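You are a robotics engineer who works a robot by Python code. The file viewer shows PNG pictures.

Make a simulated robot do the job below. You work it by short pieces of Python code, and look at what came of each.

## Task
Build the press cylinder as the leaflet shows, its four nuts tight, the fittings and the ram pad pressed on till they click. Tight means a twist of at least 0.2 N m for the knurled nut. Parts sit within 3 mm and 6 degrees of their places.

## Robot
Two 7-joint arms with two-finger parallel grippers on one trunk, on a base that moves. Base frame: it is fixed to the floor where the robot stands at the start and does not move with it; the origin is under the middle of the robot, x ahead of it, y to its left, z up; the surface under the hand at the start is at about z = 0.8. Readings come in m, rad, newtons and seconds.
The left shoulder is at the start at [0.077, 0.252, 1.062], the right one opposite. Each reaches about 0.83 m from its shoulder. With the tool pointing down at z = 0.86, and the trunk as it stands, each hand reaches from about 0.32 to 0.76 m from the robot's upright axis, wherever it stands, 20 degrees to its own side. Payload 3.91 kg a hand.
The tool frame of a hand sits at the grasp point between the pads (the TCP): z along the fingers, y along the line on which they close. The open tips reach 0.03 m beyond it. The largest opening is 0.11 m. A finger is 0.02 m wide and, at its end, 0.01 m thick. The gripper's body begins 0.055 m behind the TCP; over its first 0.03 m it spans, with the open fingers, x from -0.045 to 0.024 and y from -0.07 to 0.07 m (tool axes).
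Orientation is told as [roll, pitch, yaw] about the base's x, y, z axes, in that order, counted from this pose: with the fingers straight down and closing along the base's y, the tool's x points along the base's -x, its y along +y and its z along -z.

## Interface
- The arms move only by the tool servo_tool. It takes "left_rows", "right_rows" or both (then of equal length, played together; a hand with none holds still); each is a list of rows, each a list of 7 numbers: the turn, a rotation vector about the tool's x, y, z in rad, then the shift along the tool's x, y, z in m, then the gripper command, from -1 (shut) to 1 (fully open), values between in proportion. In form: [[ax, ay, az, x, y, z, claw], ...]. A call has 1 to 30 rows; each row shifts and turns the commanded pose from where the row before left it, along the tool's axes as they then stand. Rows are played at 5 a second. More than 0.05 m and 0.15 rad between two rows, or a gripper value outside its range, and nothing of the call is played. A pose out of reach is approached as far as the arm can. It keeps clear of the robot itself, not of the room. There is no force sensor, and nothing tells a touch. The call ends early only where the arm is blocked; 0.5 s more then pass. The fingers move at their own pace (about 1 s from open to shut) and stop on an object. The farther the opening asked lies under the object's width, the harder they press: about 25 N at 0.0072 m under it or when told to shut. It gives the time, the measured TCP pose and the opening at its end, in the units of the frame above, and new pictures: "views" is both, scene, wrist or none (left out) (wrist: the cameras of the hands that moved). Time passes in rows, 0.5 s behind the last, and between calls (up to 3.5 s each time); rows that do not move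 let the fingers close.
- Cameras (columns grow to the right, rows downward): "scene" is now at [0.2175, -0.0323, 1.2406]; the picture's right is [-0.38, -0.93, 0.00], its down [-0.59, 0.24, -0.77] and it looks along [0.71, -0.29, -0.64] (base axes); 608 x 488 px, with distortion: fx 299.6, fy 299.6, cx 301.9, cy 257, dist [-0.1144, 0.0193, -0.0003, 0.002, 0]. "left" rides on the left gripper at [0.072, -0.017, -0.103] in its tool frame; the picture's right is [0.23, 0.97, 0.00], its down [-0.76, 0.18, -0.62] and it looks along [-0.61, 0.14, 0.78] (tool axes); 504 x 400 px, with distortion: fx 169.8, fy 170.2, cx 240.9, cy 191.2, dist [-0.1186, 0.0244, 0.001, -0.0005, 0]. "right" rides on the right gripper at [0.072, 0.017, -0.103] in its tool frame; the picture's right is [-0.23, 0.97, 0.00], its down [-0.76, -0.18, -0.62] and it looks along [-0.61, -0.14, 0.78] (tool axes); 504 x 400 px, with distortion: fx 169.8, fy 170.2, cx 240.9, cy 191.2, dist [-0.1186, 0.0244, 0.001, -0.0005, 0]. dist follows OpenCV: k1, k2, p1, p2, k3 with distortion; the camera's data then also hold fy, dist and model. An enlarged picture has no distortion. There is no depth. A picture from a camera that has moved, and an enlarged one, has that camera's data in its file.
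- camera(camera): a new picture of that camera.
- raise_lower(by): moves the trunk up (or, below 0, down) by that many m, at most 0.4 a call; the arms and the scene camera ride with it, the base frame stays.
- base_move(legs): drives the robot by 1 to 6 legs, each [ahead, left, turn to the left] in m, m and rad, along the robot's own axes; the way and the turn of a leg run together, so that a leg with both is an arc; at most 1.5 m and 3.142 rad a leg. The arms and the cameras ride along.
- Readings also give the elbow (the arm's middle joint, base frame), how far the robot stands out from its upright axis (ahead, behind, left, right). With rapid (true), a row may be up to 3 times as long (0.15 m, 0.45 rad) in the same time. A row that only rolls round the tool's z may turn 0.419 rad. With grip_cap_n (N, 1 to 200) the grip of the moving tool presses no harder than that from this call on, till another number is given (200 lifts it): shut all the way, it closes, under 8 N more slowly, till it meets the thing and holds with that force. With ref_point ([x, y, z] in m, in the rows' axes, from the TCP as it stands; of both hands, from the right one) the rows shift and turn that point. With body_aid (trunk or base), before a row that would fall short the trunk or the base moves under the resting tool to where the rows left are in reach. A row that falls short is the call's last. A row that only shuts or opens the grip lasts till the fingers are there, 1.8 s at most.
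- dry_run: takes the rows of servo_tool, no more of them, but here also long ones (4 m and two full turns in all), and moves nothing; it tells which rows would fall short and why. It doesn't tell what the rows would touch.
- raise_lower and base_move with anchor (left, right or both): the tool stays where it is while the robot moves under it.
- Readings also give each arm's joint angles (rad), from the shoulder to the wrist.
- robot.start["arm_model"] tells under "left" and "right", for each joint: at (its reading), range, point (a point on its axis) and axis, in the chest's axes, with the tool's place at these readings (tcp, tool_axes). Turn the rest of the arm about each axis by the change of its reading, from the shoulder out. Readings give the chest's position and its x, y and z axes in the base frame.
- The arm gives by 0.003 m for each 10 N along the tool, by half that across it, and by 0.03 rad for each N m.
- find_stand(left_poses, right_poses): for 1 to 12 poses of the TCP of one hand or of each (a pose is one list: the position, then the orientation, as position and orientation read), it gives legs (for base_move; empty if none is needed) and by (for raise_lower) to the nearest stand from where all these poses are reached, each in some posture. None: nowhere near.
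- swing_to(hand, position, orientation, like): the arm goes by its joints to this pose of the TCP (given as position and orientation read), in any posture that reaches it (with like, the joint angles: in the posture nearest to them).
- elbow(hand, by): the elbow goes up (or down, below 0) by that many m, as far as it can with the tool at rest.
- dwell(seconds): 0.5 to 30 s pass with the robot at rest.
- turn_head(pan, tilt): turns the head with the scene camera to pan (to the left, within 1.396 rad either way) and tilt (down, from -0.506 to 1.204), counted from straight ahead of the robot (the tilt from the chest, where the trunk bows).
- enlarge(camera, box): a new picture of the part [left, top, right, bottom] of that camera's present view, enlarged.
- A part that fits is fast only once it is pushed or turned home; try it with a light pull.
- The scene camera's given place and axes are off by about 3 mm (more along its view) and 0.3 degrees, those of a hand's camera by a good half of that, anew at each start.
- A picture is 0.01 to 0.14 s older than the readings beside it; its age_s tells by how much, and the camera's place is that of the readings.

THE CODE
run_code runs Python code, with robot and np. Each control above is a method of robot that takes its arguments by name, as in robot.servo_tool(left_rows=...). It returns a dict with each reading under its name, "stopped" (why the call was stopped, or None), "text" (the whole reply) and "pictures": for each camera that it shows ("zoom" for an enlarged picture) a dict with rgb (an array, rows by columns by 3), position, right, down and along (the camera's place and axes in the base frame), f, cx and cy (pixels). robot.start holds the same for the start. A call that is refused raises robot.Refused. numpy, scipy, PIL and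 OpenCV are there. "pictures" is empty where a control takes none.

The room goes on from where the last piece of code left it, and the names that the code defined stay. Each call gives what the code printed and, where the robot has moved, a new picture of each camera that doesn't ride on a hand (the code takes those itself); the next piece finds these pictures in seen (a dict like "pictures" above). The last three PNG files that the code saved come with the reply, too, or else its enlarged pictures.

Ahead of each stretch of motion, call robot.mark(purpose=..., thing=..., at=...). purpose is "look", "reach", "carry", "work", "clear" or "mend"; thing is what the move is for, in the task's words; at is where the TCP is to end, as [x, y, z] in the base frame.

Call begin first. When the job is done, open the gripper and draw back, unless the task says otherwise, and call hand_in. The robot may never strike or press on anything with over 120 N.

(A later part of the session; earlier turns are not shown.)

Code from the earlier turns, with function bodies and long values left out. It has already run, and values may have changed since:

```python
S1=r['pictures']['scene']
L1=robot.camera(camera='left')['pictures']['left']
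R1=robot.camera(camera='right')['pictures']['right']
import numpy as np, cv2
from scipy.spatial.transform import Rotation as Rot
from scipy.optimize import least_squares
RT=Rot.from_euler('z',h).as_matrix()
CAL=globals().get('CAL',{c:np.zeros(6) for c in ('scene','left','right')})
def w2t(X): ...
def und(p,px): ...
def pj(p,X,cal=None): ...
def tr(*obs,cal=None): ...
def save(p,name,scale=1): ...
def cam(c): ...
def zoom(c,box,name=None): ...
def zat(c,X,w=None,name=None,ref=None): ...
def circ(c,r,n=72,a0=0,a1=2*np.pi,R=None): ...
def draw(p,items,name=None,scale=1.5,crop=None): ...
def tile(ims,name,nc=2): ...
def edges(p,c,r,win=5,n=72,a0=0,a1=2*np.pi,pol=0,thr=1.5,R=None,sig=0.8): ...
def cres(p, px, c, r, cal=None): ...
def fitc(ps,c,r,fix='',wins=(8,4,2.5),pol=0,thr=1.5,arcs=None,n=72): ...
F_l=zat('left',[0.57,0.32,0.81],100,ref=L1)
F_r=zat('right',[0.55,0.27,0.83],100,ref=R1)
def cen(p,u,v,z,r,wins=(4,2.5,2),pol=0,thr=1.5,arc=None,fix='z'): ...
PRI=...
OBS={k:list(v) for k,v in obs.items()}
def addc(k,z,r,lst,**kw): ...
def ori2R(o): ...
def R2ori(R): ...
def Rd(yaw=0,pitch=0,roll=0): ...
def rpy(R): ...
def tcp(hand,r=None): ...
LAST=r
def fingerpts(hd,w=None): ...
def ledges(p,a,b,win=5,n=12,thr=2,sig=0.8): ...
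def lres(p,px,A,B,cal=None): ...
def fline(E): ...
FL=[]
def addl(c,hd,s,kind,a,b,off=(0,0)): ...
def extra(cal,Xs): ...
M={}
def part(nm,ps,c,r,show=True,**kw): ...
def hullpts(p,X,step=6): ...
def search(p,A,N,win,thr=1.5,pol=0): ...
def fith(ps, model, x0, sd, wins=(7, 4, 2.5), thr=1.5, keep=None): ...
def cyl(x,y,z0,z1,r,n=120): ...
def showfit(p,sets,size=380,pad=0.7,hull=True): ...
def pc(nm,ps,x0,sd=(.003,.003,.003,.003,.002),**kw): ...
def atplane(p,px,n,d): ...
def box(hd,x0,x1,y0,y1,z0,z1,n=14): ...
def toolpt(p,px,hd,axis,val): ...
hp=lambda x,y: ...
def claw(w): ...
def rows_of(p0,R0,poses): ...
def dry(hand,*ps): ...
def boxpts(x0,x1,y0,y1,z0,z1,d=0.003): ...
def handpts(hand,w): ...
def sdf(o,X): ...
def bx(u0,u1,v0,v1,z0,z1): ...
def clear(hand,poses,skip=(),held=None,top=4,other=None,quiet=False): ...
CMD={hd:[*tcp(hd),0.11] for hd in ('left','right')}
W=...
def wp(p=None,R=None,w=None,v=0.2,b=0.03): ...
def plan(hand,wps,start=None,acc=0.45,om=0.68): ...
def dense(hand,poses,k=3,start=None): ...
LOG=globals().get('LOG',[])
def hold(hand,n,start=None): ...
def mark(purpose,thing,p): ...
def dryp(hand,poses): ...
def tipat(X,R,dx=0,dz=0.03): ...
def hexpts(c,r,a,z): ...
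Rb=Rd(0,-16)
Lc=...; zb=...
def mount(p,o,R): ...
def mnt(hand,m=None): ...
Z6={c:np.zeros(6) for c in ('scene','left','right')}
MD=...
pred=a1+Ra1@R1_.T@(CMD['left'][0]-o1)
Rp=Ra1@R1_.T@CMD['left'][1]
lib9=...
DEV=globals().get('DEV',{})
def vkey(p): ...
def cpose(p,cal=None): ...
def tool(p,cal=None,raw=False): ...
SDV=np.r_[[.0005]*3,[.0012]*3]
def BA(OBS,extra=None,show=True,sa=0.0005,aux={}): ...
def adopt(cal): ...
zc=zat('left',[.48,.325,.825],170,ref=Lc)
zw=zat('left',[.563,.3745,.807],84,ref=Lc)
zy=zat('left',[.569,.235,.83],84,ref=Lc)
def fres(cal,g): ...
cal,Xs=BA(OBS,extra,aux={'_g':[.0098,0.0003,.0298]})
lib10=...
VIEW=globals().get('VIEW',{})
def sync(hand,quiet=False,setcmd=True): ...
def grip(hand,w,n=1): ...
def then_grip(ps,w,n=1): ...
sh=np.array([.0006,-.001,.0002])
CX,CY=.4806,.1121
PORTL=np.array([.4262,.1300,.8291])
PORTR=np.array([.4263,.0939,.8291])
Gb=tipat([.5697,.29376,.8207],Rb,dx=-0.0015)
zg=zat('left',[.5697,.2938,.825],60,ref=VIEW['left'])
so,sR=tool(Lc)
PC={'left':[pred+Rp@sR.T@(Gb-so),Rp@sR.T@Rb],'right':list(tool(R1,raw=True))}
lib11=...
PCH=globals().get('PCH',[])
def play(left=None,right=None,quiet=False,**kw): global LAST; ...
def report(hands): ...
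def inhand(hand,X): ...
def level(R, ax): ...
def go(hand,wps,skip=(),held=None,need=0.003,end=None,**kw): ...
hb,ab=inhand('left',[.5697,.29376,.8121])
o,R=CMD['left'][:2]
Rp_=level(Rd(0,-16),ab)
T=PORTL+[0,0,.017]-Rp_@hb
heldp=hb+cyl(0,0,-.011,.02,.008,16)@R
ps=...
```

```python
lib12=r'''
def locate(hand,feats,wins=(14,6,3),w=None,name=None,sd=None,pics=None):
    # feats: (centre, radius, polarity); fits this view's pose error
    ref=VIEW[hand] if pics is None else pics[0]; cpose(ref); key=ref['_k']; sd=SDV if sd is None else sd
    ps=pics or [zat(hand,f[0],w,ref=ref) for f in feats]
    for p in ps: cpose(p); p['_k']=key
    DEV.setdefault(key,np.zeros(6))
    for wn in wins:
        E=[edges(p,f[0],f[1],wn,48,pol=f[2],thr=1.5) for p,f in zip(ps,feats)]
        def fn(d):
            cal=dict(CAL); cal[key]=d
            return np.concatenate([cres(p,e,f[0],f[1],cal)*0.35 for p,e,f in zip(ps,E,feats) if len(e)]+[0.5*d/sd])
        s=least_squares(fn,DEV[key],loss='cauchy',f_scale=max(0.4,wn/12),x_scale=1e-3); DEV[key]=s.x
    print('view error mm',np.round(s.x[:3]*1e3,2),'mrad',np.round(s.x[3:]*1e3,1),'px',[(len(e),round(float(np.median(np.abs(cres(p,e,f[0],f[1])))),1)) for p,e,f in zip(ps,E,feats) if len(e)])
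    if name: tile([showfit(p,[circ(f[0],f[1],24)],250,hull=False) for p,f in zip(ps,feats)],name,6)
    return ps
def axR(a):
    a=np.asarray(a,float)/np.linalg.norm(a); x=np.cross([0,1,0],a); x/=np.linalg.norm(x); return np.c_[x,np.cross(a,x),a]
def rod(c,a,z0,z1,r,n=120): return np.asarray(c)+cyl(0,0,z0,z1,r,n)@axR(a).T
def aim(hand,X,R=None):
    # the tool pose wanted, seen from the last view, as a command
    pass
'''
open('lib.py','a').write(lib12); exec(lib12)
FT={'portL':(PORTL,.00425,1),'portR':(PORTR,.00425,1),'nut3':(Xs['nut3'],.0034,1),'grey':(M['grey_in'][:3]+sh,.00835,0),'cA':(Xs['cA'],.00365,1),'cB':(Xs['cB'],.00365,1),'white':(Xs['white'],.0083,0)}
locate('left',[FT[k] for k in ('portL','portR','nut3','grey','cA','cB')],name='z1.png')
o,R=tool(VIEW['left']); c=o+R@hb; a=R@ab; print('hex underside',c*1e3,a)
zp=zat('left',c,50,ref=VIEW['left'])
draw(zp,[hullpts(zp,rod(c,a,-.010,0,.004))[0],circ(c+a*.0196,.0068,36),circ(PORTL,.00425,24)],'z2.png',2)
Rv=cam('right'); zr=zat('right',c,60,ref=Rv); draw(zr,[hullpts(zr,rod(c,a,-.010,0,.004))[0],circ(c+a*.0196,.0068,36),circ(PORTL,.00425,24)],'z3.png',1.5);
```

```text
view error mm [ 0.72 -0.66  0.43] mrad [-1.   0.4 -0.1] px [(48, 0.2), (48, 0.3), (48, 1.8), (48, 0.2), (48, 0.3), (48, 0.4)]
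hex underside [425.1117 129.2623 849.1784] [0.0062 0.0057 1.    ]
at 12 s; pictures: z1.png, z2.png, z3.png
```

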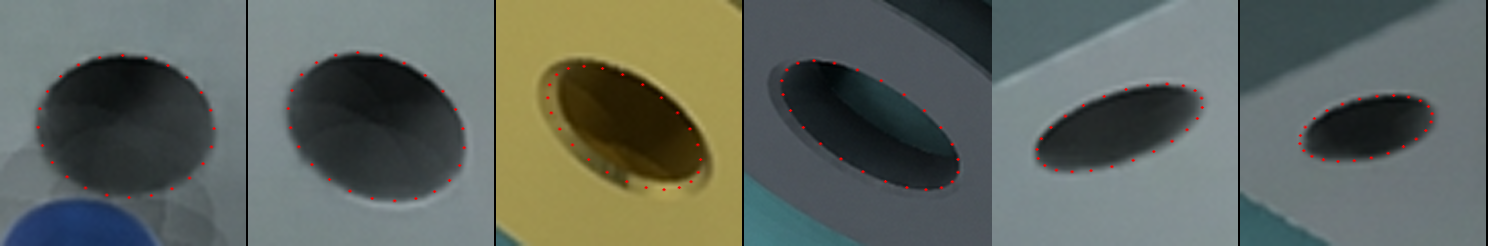

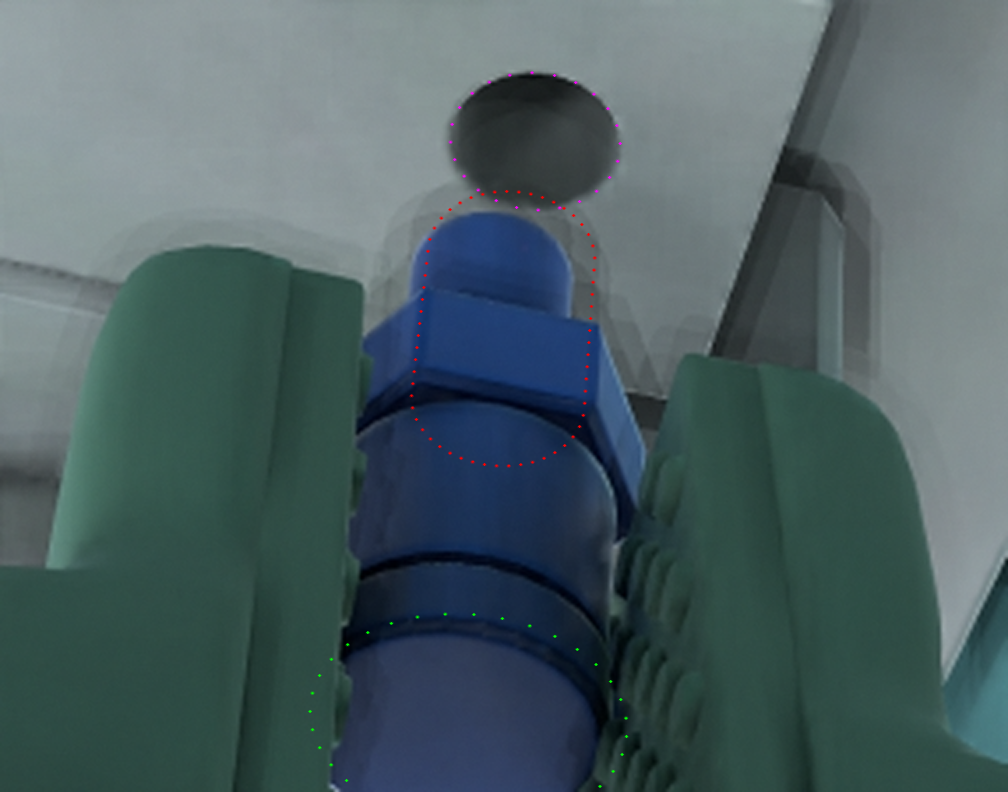

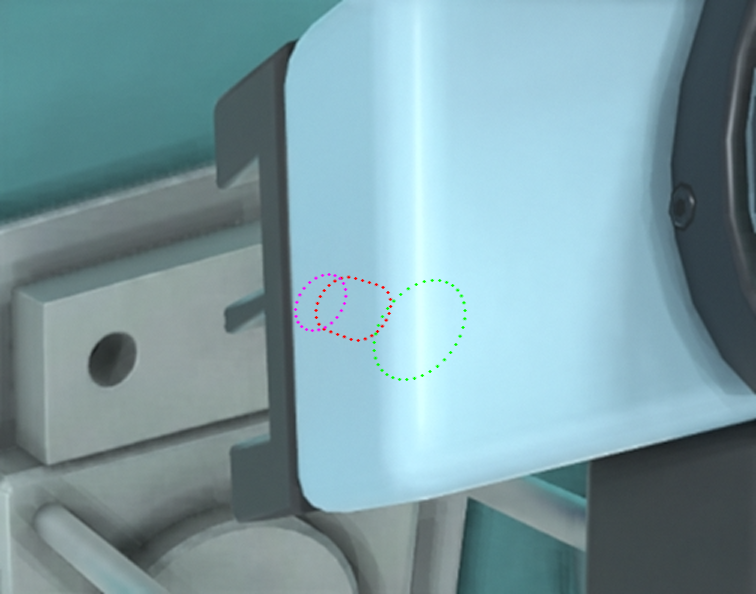

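```python
zp=zat('left',c+a*.006,60,ref=VIEW['left'])
x,E,m=fitc([zp],c+a*.0196+[.0004,-.0006,0],.00684,fix='zr',wins=(6,3,2),arcs=[(np.radians(125),np.radians(235))])
x2,E2,m2=fitc([zp],x[:3],.00684,fix='z',wins=(3,2))
print('top',x*1e3,m,x2*1e3,m2,'in hand',(x[:3]-o)@R*1e3)
def keep(p,j,A,N,x): return (A[:,1]<pj(p,c+a*(-.0035))[1]-10)
xs,D,m=fith([zp],lambda x,p:[cyl(x[0],x[1],x[2],c[2],x[3])],[x[0],x[1],c[2]-.0095,.0037],[.0001,.002,.002,.001],keep=keep,wins=(8,4,2)); print('stem',xs*1e3,m,'length',(c[2]-xs[2])*1e3)
draw(zp,[circ(x[:3],x[3],40),hullpts(zp,cyl(xs[0],xs[1],xs[2],c[2],xs[3]))[0],D[0][2]],'z1.png',2);
```

```text
top [425.4604 128.7863 868.7777   6.84  ] 0.23723744899293742 [425.4597 128.6894 868.7777   6.8431] 0.3758070520461624 in hand [-4.0765  0.0489 18.3578]
stem [425.4617 128.4207 840.0938   3.6843] 0.23323240572350823 length 9.08452825681605
at 12 s; pictures: z1.png
```

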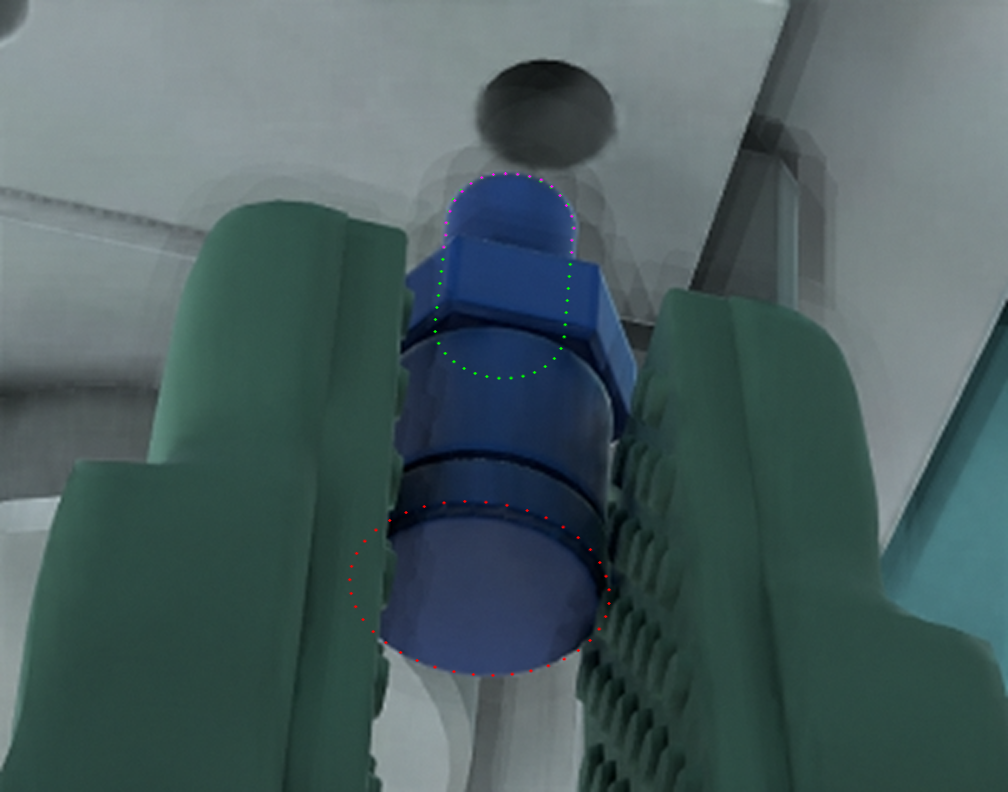

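```python
lib13=r'''
def nudge(hand,d,v=0.04,lead=None,dR=None,about=None,w=None):
    # a small move by d (table frame) from the commanded pose; with lead, the sideways part is done in that share of the way
    p,R,_=CMD[hand]; d=np.array(d,float); R1=R if dR is None else dR@R
    if dR is not None and about is not None: d=d+(np.eye(3)-dR)@(np.asarray(about)-tool(VIEW[hand])[0])
    ws=[wp(p+d,R1,w,v=v)]
    if lead: ws=[wp(p+d*[1,1,lead],R1,v=v,b=0.002)]+ws
    return plan(hand,ws)
'''
open('lib.py','a').write(lib13); exec(lib13)
tipb=(np.array([.42546,.12842,.84009])-o)@R
mark('carry','blue fitting',CMD['left'][0]+[.0007,.0016,-.02])
play(left=nudge('left',[.00075,.00155,-.0093],lead=0.6))
locate('left',[FT[k] for k in ('portR','grey','cA','cB')])
o,R=tool(VIEW['left']); t=o+R@tipb; print('tip-port',(t-PORTL)*1e3)
zp=zat('left',t,50,ref=VIEW['left']); draw(zp,[circ(t,.0037,36),circ(PORTL,.00425,36)],'z1.png',2);
```

```text
left w 12.4 q [2.122, 0.12, -1.576, 2.065, 1.295, -1.669, 1.939]
left tool [416.93 131.45 875.13] [ -0.32 -16.04  -0.02] vs cmd [-1.17  0.55  2.27] [-0.36  0.31 -0.11]
   vs summed rows [-0.66  1.15 -0.18 -0.17  0.15 -0.02]
t 12.5 chest [0.096 0.17  1.072] stopped None
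view error mm [-0.21 -0.48  0.09] mrad [0.5 0.1 0.5] px [(48, 0.2), (48, 0.2), (48, 0.2), (48, 0.3)]
tip-port [-0.5008  0.6428  0.9067]
at 12 s; pictures: scene, z1.png
```

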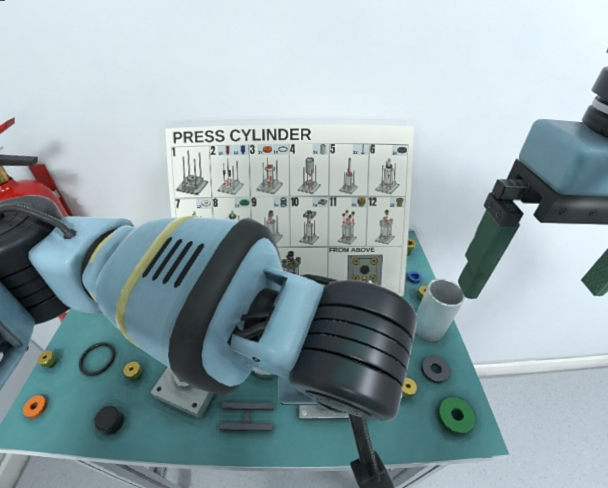

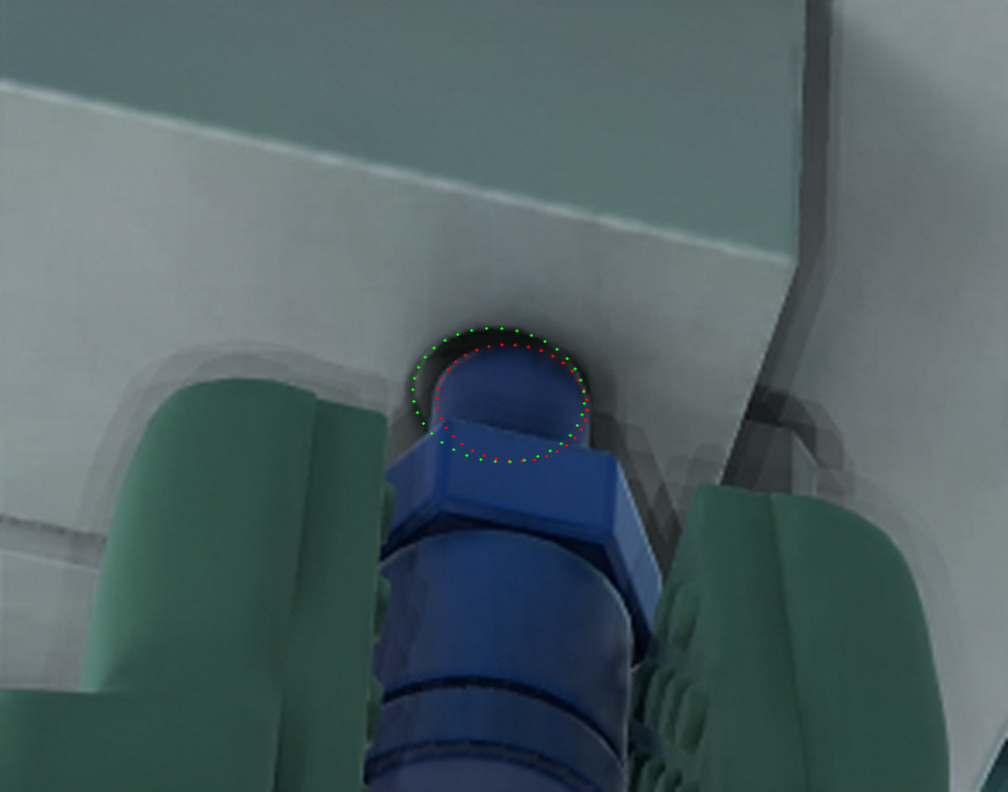

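```python
def state(hand,feats,pt,ref,lab=''):
    locate(hand,[FT[k] for k in feats]); o,R=tool(VIEW[hand]); t=o+R@pt; print(lab,'point-ref mm',np.round((t-ref)*1e3,2)); return o,R,t
p,Rc_,w=CMD['left']; z0=p[2]
ps=plan('left',[wp(p+[.0005,-.0006,-.0006],v=0.01,b=0.0005),wp(p+[.0005,-.0006,-.010],v=0.02,b=0.001),wp(p+[.0009,-.0006,-.013],v=0.015)])
mark('work','blue fitting',ps[-1][0]); play(left=ps)
o,R,t=state('left',('portR','grey','cA','cB'),tipb,PORTL-[0,0,.0091])
zp=zat('left',t+[0,0,.012],60,ref=VIEW['left']); draw(zp,[circ(t+[0,0,.0287],.00684,36),circ(PORTL,.00425,36)],'z1.png',2);
```

```text
left w 12.4 q [2.107, 0.117, -1.593, 2.059, 1.271, -1.662, 1.941]
left tool [416.87 131.22 865.49] [ -0.25 -16.3   -0.05] vs cmd [-2.13  0.92  5.63] [-0.3   0.05 -0.12]
   vs summed rows [-1.59  1.57  3.18 -0.11 -0.11 -0.03]
t 13.7 chest [0.098 0.17  1.074] stopped None
view error mm [ 0.02 -1.21  0.66] mrad [1.2 2.9 0.1] px [(48, 0.2), (48, 0.3), (48, 0.3), (48, 0.2)]
 point-ref mm [-0.46 -0.22  0.7 ]
at 14 s; pictures: scene, z1.png
```

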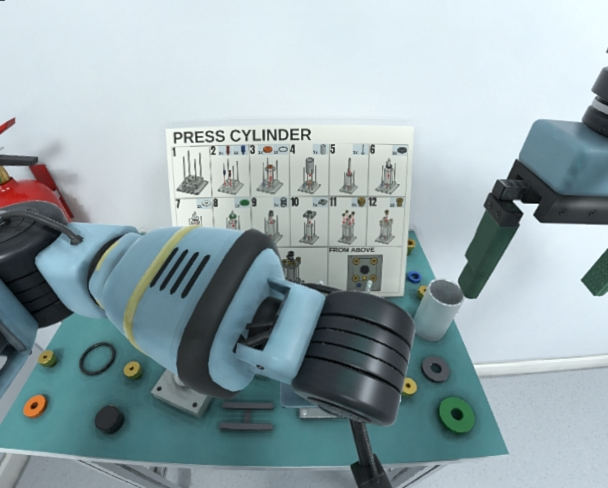

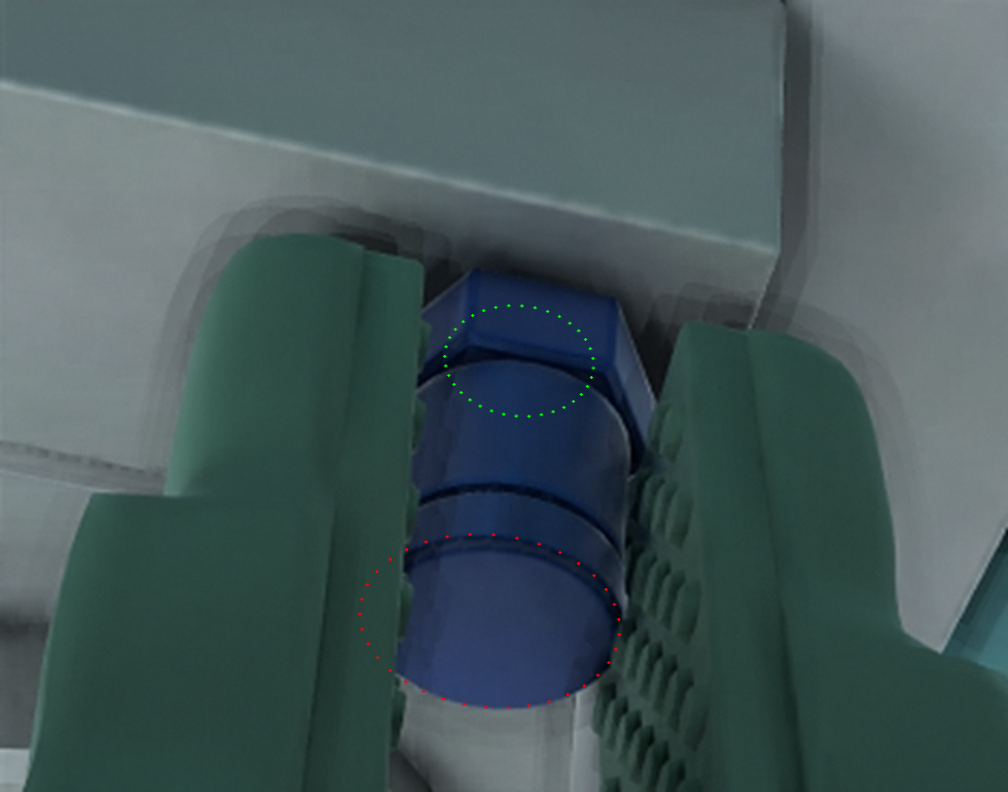

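```python
ps=nudge('left',[.0007,0,-.005],v=0.015)
mark('work','blue fitting',ps[-1][0]); play(left=ps)
o,R,t=state('left',('portR','grey','cA','cB'),tipb,PORTL-[0,0,.0091])
zp=zat('left',t+[0,0,.012],60,ref=VIEW['left']); draw(zp,[circ(t+[0,0,.0287],.00684,36),circ(PORTL,.00425,36)],'z1.png',2);
x,E,m=fitc([zp],[*PORTL[:2],t[2]+.0287],.00684,fix='xr',wins=(6,3,2),arcs=[(np.radians(-50),np.radians(50))]); print('top z if over the port',x*1e3)
```

```text
left w 12.5 q [2.105, 0.117, -1.595, 2.061, 1.264, -1.662, 1.943]
left tool [415.34 131.24 865.34] [ -0.37 -16.58  -0.03] vs cmd [-4.35  0.94 10.48] [-0.41 -0.23 -0.13]
   vs summed rows [-3.8   1.6   8.03 -0.22 -0.39 -0.04]
t 14.3 chest [0.097 0.17  1.074] stopped None
view error mm [ 1.2  -1.42  0.44] mrad [1.8 0.6 0.7] px [(48, 0.2), (48, 0.3), (48, 0.3), (48, 0.4)]
 point-ref mm [-0.3  -0.37  0.64]
top z if over the port [426.2   130.045 848.99    6.84 ]
at 14 s; pictures: scene, z1.png
```

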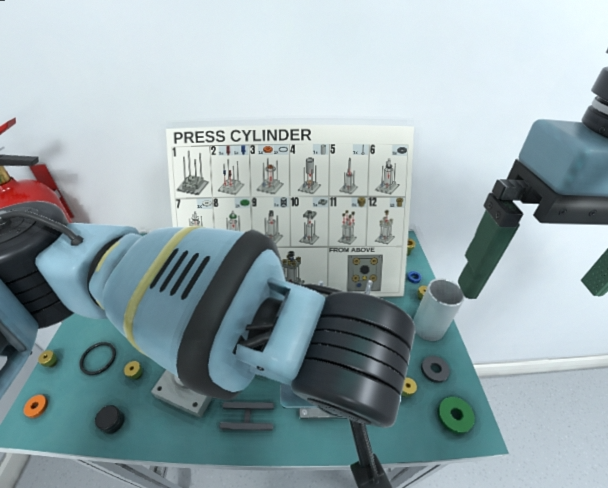

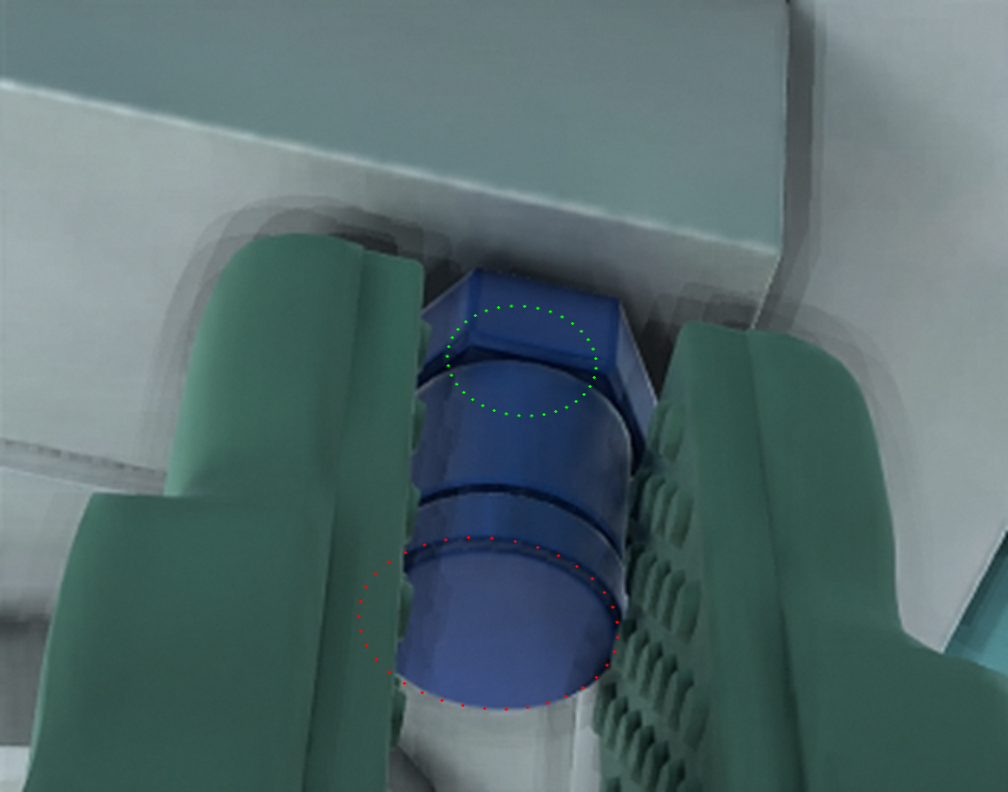

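```python
ps=nudge('left',[-.0014,0,.0087+.0023],v=0.025)
mark('work','blue fitting',ps[-1][0]); play(left=ps)
o,R,t=state('left',('portR','grey','cA','cB'),tipb,PORTL-[0,0,.0091])
zp=zat('left',t+[0,0,.012],60,ref=VIEW['left']); draw(zp,[circ(t+[0,0,.0287],.00684,36),circ(PORTL,.00425,36)],'z1.png',2);
x,E,m=fitc([zp],[*PORTL[:2],t[2]+.0287],.00684,fix='xr',wins=(6,3,2),arcs=[(np.radians(-50),np.radians(50))]); print('top z if over the port',x*1e3)
```

```text
left w 12.4 q [2.121, 0.12, -1.595, 2.065, 1.283, -1.653, 1.944]
left tool [415.6  130.75 868.46] [ -0.44 -16.08  -0.12] vs cmd [-2.7   0.46  2.59] [-0.48  0.28 -0.24]
   vs summed rows [-2.17  1.08  0.14 -0.29  0.12 -0.15]
t 15.5 chest [0.097 0.17  1.073] stopped None
view error mm [ 1.27 -0.43  0.03] mrad [1.8 0.5 1.6] px [(48, 0.2), (48, 0.2), (48, 0.2), (48, 0.2)]
 point-ref mm [-0.37  0.16  3.27]
top z if over the port [426.2    130.576  851.7448   6.84  ]
at 15 s; pictures: scene, z1.png
```

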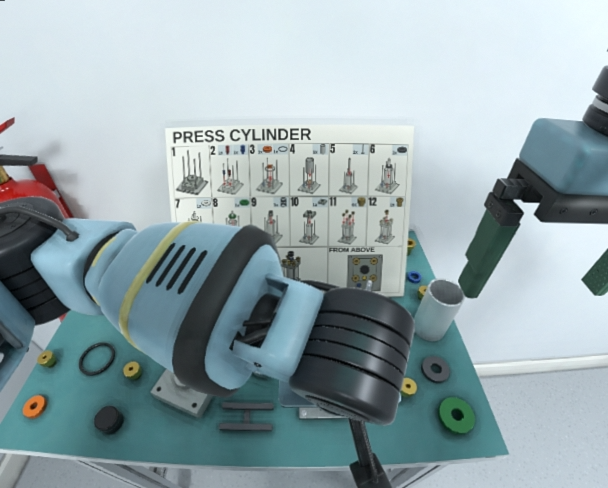

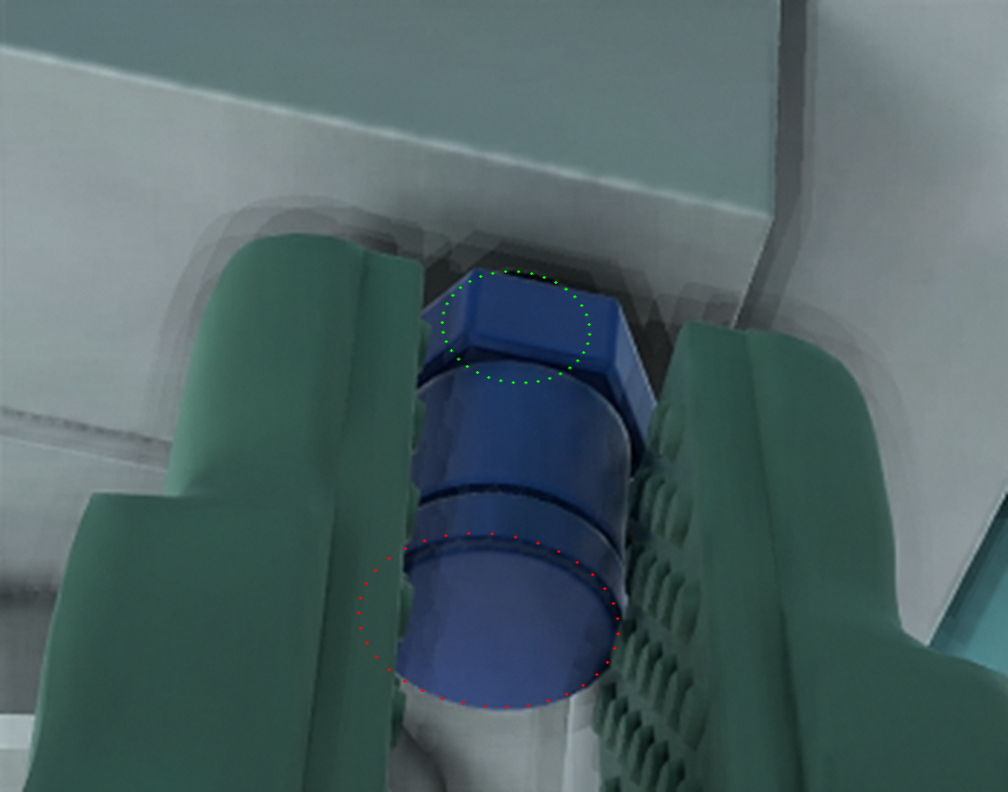

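```python
def topz(port,zguess,name=None,hand='left',r=.00684):
    zp=zat(hand,[*port[:2],zguess-.016],60,ref=VIEW[hand])
    x,E,m=fitc([zp],[*port[:2],zguess],r,fix='xr',wins=(8,4,2),arcs=[(np.radians(-50),np.radians(50))]); print('top if over the port',np.round((x[:3]-port)*1e3,2),round(m,2))
    if name: draw(zp,[circ(x[:3],r,36),circ(port,.00425,36)],name,2)
    return zp
ps=nudge('left',[.0004,-.0002,.0105],v=0.04)
mark('mend','blue fitting',ps[-1][0]); play(left=ps)
o,R,t=state('left',('portL','portR','grey','cA','cB'),tipb,PORTL)
zp=topz(PORTL,t[2]+.0287,'z1.png')
```

```text
left w 12.4 q [2.136, 0.119, -1.573, 2.061, 1.309, -1.669, 1.937]
left tool [417.13 130.98 879.79] [ -0.23 -16.18  -0.06] vs cmd [-1.57  0.88  3.43] [-0.28  0.17 -0.12]
   vs summed rows [-1.07  1.47  0.98 -0.09  0.01 -0.03]
t 16.3 chest [0.097 0.17  1.073] stopped None
view error mm [ 0.71 -0.36 -0.29] mrad [0.8 0.8 0.3] px [(37, 0.4), (48, 0.2), (48, 0.2), (48, 0.2), (48, 0.4)]
 point-ref mm [0.65 0.38 5.14]
top if over the port [ 0.    0.63 34.41] 0.23
at 16 s; pictures: scene, z1.png
```

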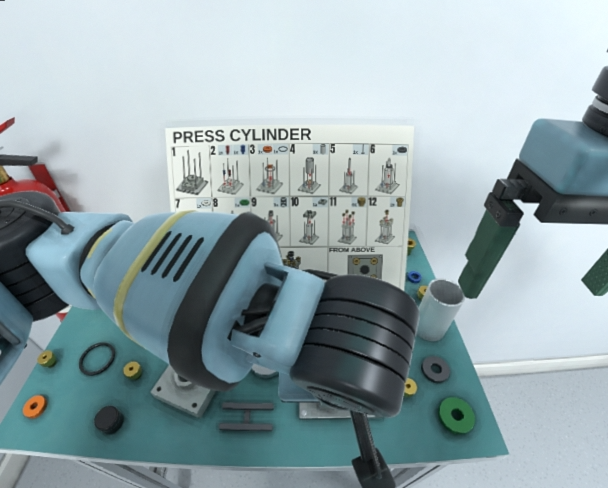

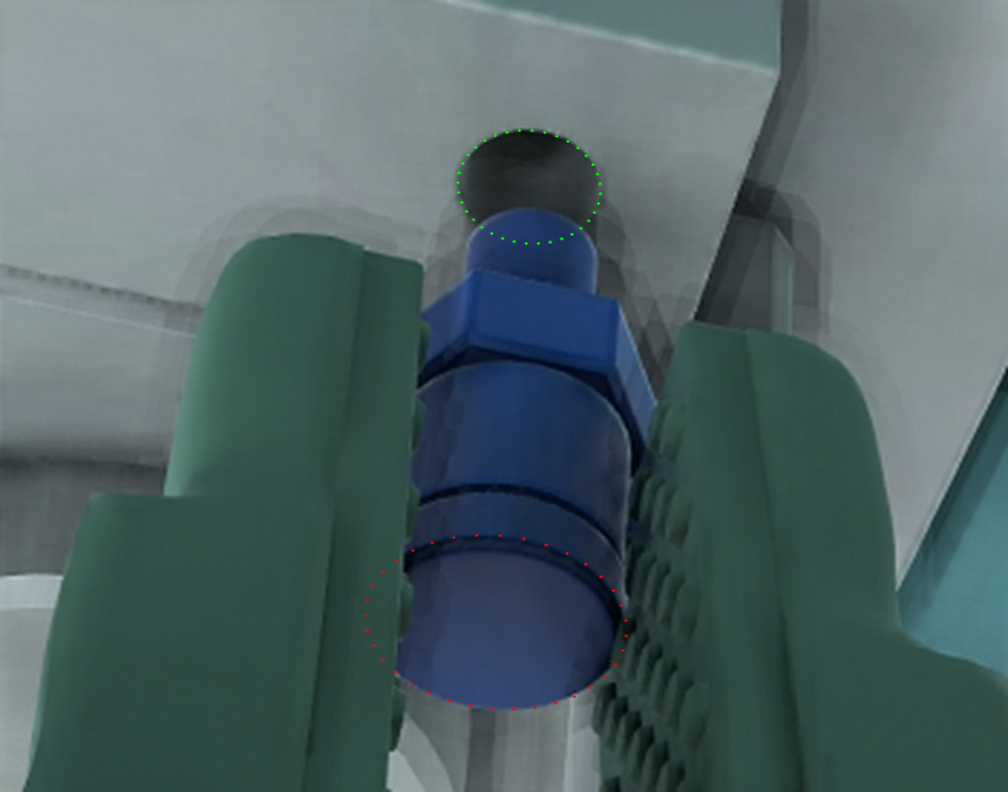

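```python
p=CMD['left'][0].copy(); NEUT=p+[0,0,-.0144]
ps=plan('left',[wp(NEUT,v=0.025,b=0.001),wp(NEUT+[.0012,0,-.006],v=0.015)])
mark('work','blue fitting',ps[-1][0]); play(left=ps)
o,R,t=state('left',('portR','grey','cA','cB'),tipb,PORTL-[0,0,.0091]); za=topz(PORTL,t[2]+.0287)
if t[2]-(PORTL[2]-.0091)<0.002:
    play(left=nudge('left',[.0011,0,-.0055],v=0.015))
    o,R,t=state('left',('portR','grey','cA','cB'),tipb,PORTL-[0,0,.0091]); zb_=topz(PORTL,t[2]+.0287)
    tile([za,zb_],'z1.png')
else: save(za,'z1.png',2)
```

```text
left w 12.5 q [2.112, 0.117, -1.599, 2.059, 1.272, -1.656, 1.943]
left tool [416.2  131.52 866.25] [ -0.27 -16.34  -0.02] vs cmd [-3.7   1.42 10.28] [-0.32  0.01 -0.09]
   vs summed rows [-3.14  2.08  7.84 -0.13 -0.14 -0.  ]
t 17.6 chest [0.096 0.171 1.073] stopped None
view error mm [ 0.55 -1.45 -0.31] mrad [ 0.3  1.5 -0.2] px [(48, 0.2), (48, 0.2), (48, 0.2), (48, 0.3)]
 point-ref mm [-0.39 -0.32  0.62]
top if over the port [ 0.    0.1  19.96] 0.18
left w 12.5 q [2.11, 0.115, -1.6, 2.061, 1.264, -1.656, 1.944]
left tool [416.61 130.8  865.2 ] [ -0.37 -16.67  -0.04] vs cmd [-4.39  0.71 14.73] [-0.42 -0.32 -0.14]
   vs summed rows [-3.82  1.39 12.29 -0.23 -0.48 -0.05]
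t 18.2 chest [0.095 0.171 1.073] stopped None
view error mm [-0.06 -0.89  0.44] mrad [1.  0.1 0.9] px [(48, 0.3), (48, 0.2), (48, 0.2), (48, 0.3)]
 point-ref mm [-0.17 -0.36  0.54]
top if over the port [ 0.    0.12 19.98] 0.21
at 18 s; pictures: scene, z1.png
```

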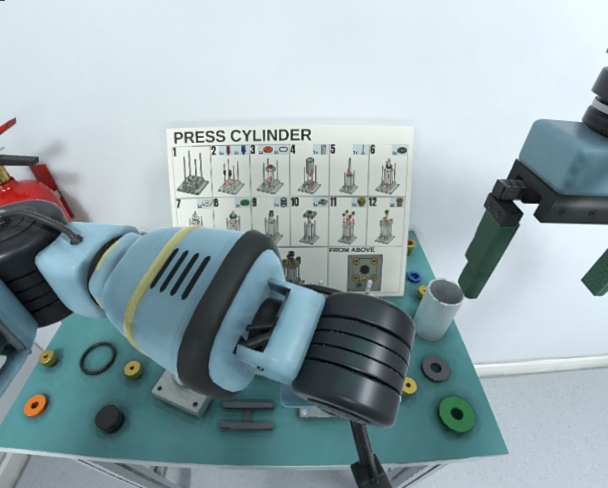

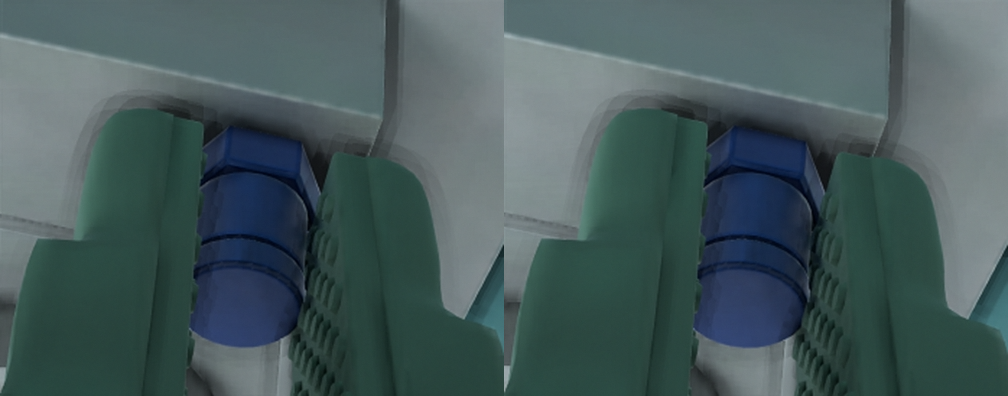

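```python
ps=plan('left',[wp(NEUT+[-.0005,-.0005,0],v=0.025,b=0.0005),wp(NEUT+[-.0006,-.0005,.0022],v=0.008)])
mark('work','blue fitting',ps[-1][0]); play(left=ps)
o,R,t=state('left',('portR','grey','cA','cB'),tipb,PORTL-[0,0,.0091]); za=topz(PORTL,t[2]+.0287,'z1.png')
```

```text
left w 12.5 q [2.11, 0.115, -1.595, 2.059, 1.272, -1.662, 1.944]
left tool [416.62 129.81 866.06] [ -0.09 -16.26  -0.09] vs cmd [-1.48  0.21  1.89] [-0.15  0.1  -0.12]
   vs summed rows [-0.95  0.84 -0.56  0.04 -0.06 -0.03]
t 19.2 chest [0.098 0.17  1.072] stopped None
view error mm [ 0.16  0.03 -0.33] mrad [0.1 0.5 0.8] px [(48, 0.1), (48, 0.4), (48, 0.2), (48, 0.2)]
 point-ref mm [-0.32 -0.34  0.5 ]
top if over the port [ 0.    0.01 20.  ] 0.19
at 19 s; pictures: scene, z1.png
```

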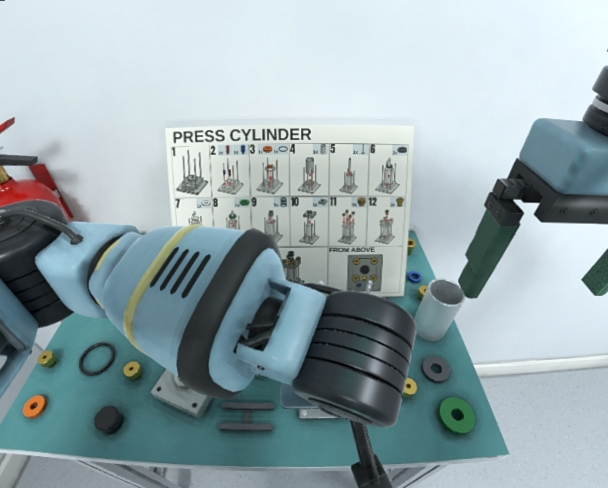

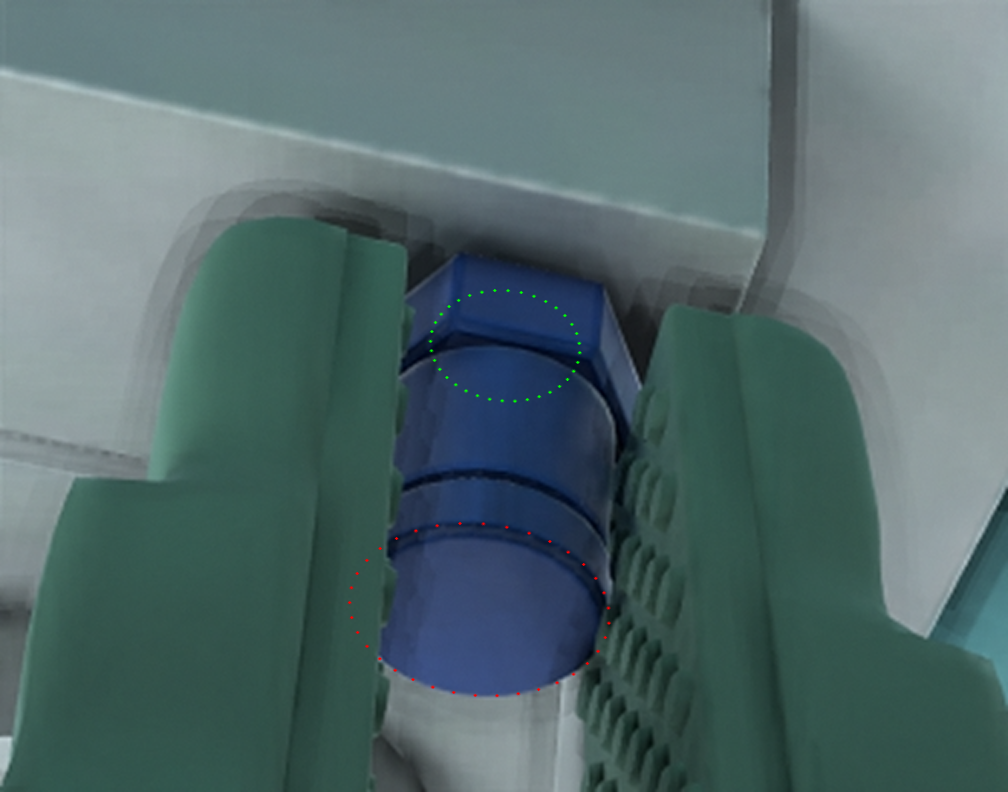

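```python
ps=grip('left',0.0,2)+nudge('left',[0,0,.003],v=0.012)
mark('work','blue fitting',ps[-1][0]); play(left=ps,grip_cap_n=1)
o,R,t=state('left',('portR','grey','cA','cB'),tipb,PORTL-[0,0,.0091]); za=topz(PORTL,PORTL[2]+.0205,'z1.png')
```

```text
left w 13.4 q [2.112, 0.113, -1.587, 2.053, 1.286, -1.669, 1.939]
left tool [416.77 130.35 868.38] [  0.11 -15.89   0.  ] vs cmd [-1.33  0.75  1.22] [0.05 0.47 0.03]
   vs summed rows [-0.81  1.37 -1.24  0.24  0.31  0.12]
t 20.3 chest [0.098 0.171 1.072] stopped None
view error mm [ 0.31 -0.59  0.15] mrad [ 1.2  0.2 -0.1] px [(48, 0.2), (48, 0.2), (48, 0.2), (48, 0.3)]
 point-ref mm [-0.25 -0.2   3.3 ]
top if over the port [ 0.    0.06 19.95] 0.28
at 20 s; pictures: scene, z1.png
```

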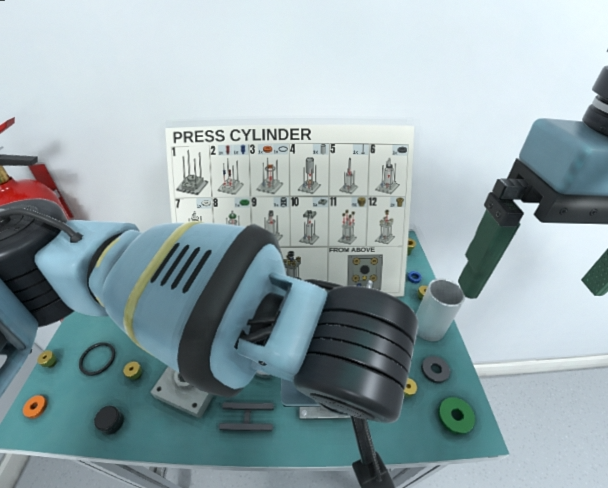

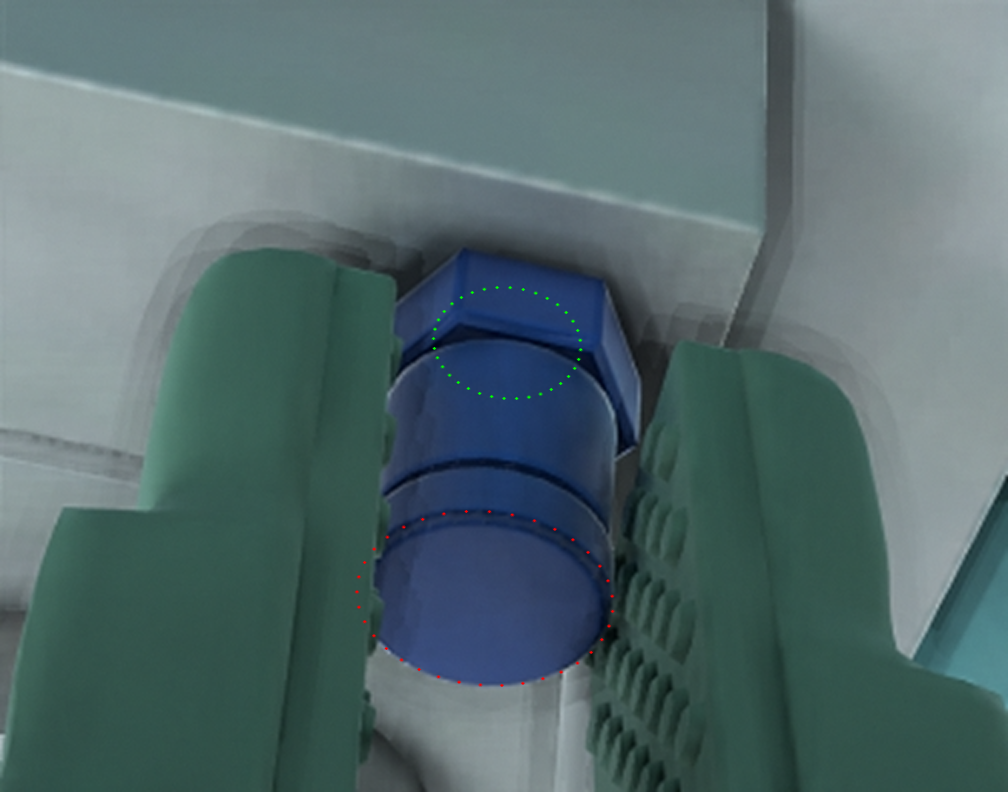

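```python
lib14=r'''
PAIRS=globals().get('PAIRS',{'left':[],'right':[]})
def free(hand):
    # note the last view as a pose in free air
    PAIRS[hand].append((PC[hand][0].copy(),PC[hand][1].copy(),VIEW[hand]))
def nominal(hand):
    D=[(a,Ra,*tool(v)) for a,Ra,v in PAIRS[hand]]
    if not D: CMD[hand][:2]=PC[hand]; return
    c=np.mean([d[0] for d in D],0)
    def f(x):
        G=Rot.from_rotvec(x[3:]).as_matrix()
        return np.concatenate([np.r_[(c+x[:3]+G@(a-c)-o)/.0007,Rot.from_matrix(G@Ra@Ro.T).as_rotvec()/.003] for a,Ra,o,Ro in D]+[x[3:]/.002])
    x=least_squares(f,np.zeros(6),x_scale=1e-3).x; G=Rot.from_rotvec(x[3:]).as_matrix()
    CMD[hand][:2]=[c+x[:3]+G@(PC[hand][0]-c),G@PC[hand][1]]
def elb(hand): return np.round(w2t(LAST[hand+'_elbow']),3)
'''
open('lib.py','a').write(lib14); exec(lib14)
print('elbow',elb('left'))
W['blue']=('c',*PORTL[:2],.829,.8491,.0069)
# first guess of the command's bias, from the poses in free air so far
CMD['left'][:2]=[PC['left'][0]+[-.0002,.0006,-.0003],PC['left'][1]]; nominal('right')
Rr=Rd(-60,-16); RED=np.array([.56979,.25775,.8418]); Gr=tipat([*RED[:2],.8265],Rr,dx=-0.0012)
o=CMD['left'][0]
psl=go('left',[wp(o+[0,0,.001],w=0.024,b=0.001),wp(o+[-.008,0,.04],b=0.025),wp([.40,.31,.925],Rd(-20,-16),b=0.08),wp(Gr+[-.005,.02,.065],Rr,b=0.03),wp(Gr+[0,0,.028],v=0.1)],skip=('blue','red'))
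BAR=np.array([.5529,-.0541,.8935])
psr=go('right',[wp([*BAR[:2],.99],Rd(),0.078,b=0.04),wp([*BAR[:2],.945],v=0.12)])
clear('left',dense('left',psl)[5:],top=5)
mark('reach','red fitting',Gr); play(left=psl,right=psr,grip_cap_n=200)
FT['yel']=(Xs['yelF'],.00684,0); FT['red']=(RED,.00684,0); FT['cC']=(Xs['cC'],.00365,1); FT['cD']=(Xs['cD'],.00365,1); FT['cP']=(Xs['cP'],.0043,1)
locate('left',[FT[k] for k in ('red','white','cB','cC','portR')],name='z1.png'); free('left'); free('right')
print(tool(VIEW['left'])[0]-Gr, elb('left'),elb('right')); save(VIEW['left'],'l.png',2)
```

```text
elbow [0.451 0.428 1.058]
left clearance: rodFL/conn@0 8.6, portblk/finger@0 8.7, body/finger@0 13.8, boss/finger@2 20.8
16 rows; every row is in reach
right clearance: barrel/finger@23 23.9
8 rows; every row is in reach
left clearance: blue/finger@0 4.6, rodFL/conn@0 9.5, red/finger@42 12.7, portblk/finger@0 13.9, body/finger@0 18.8
left w 23.8 q [2.056, 0.625, -1.461, 1.845, 1.48, -1.375, 0.18]
left tool [563.5  266.29 882.96] [ -0.11 -15.97 -60.09] vs cmd [-1.58  0.38 -0.05] [-0.03  0.11 -0.12]
   vs summed rows [-1.78  0.98 -0.35 -0.03  0.11 -0.12]
right w 78.1 q [2.306, 0.771, -1.578, 1.785, -1.424, 1.658, -2.138]
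right tool [554.36 -53.24 945.05] [0.   0.12 0.23] vs cmd [1.46 0.86 0.05] [0.   0.12 0.23]
   vs summed rows [1.46 0.86 0.05 0.   0.12 0.23]
t 24.0 chest [0.098 0.17  1.071] stopped None
view error mm [ 0.04 -0.46 -1.09] mrad [-1.5 -0.4  3.7] px [(48, 0.8), (48, 0.3), (46, 0.7), (48, 0.4)]
[-0.0012  0.      0.027 ] [0.406 0.59  1.042] [ 0.365 -0.295  1.107]
at 24 s; pictures: scene, z1.png, l.png
```

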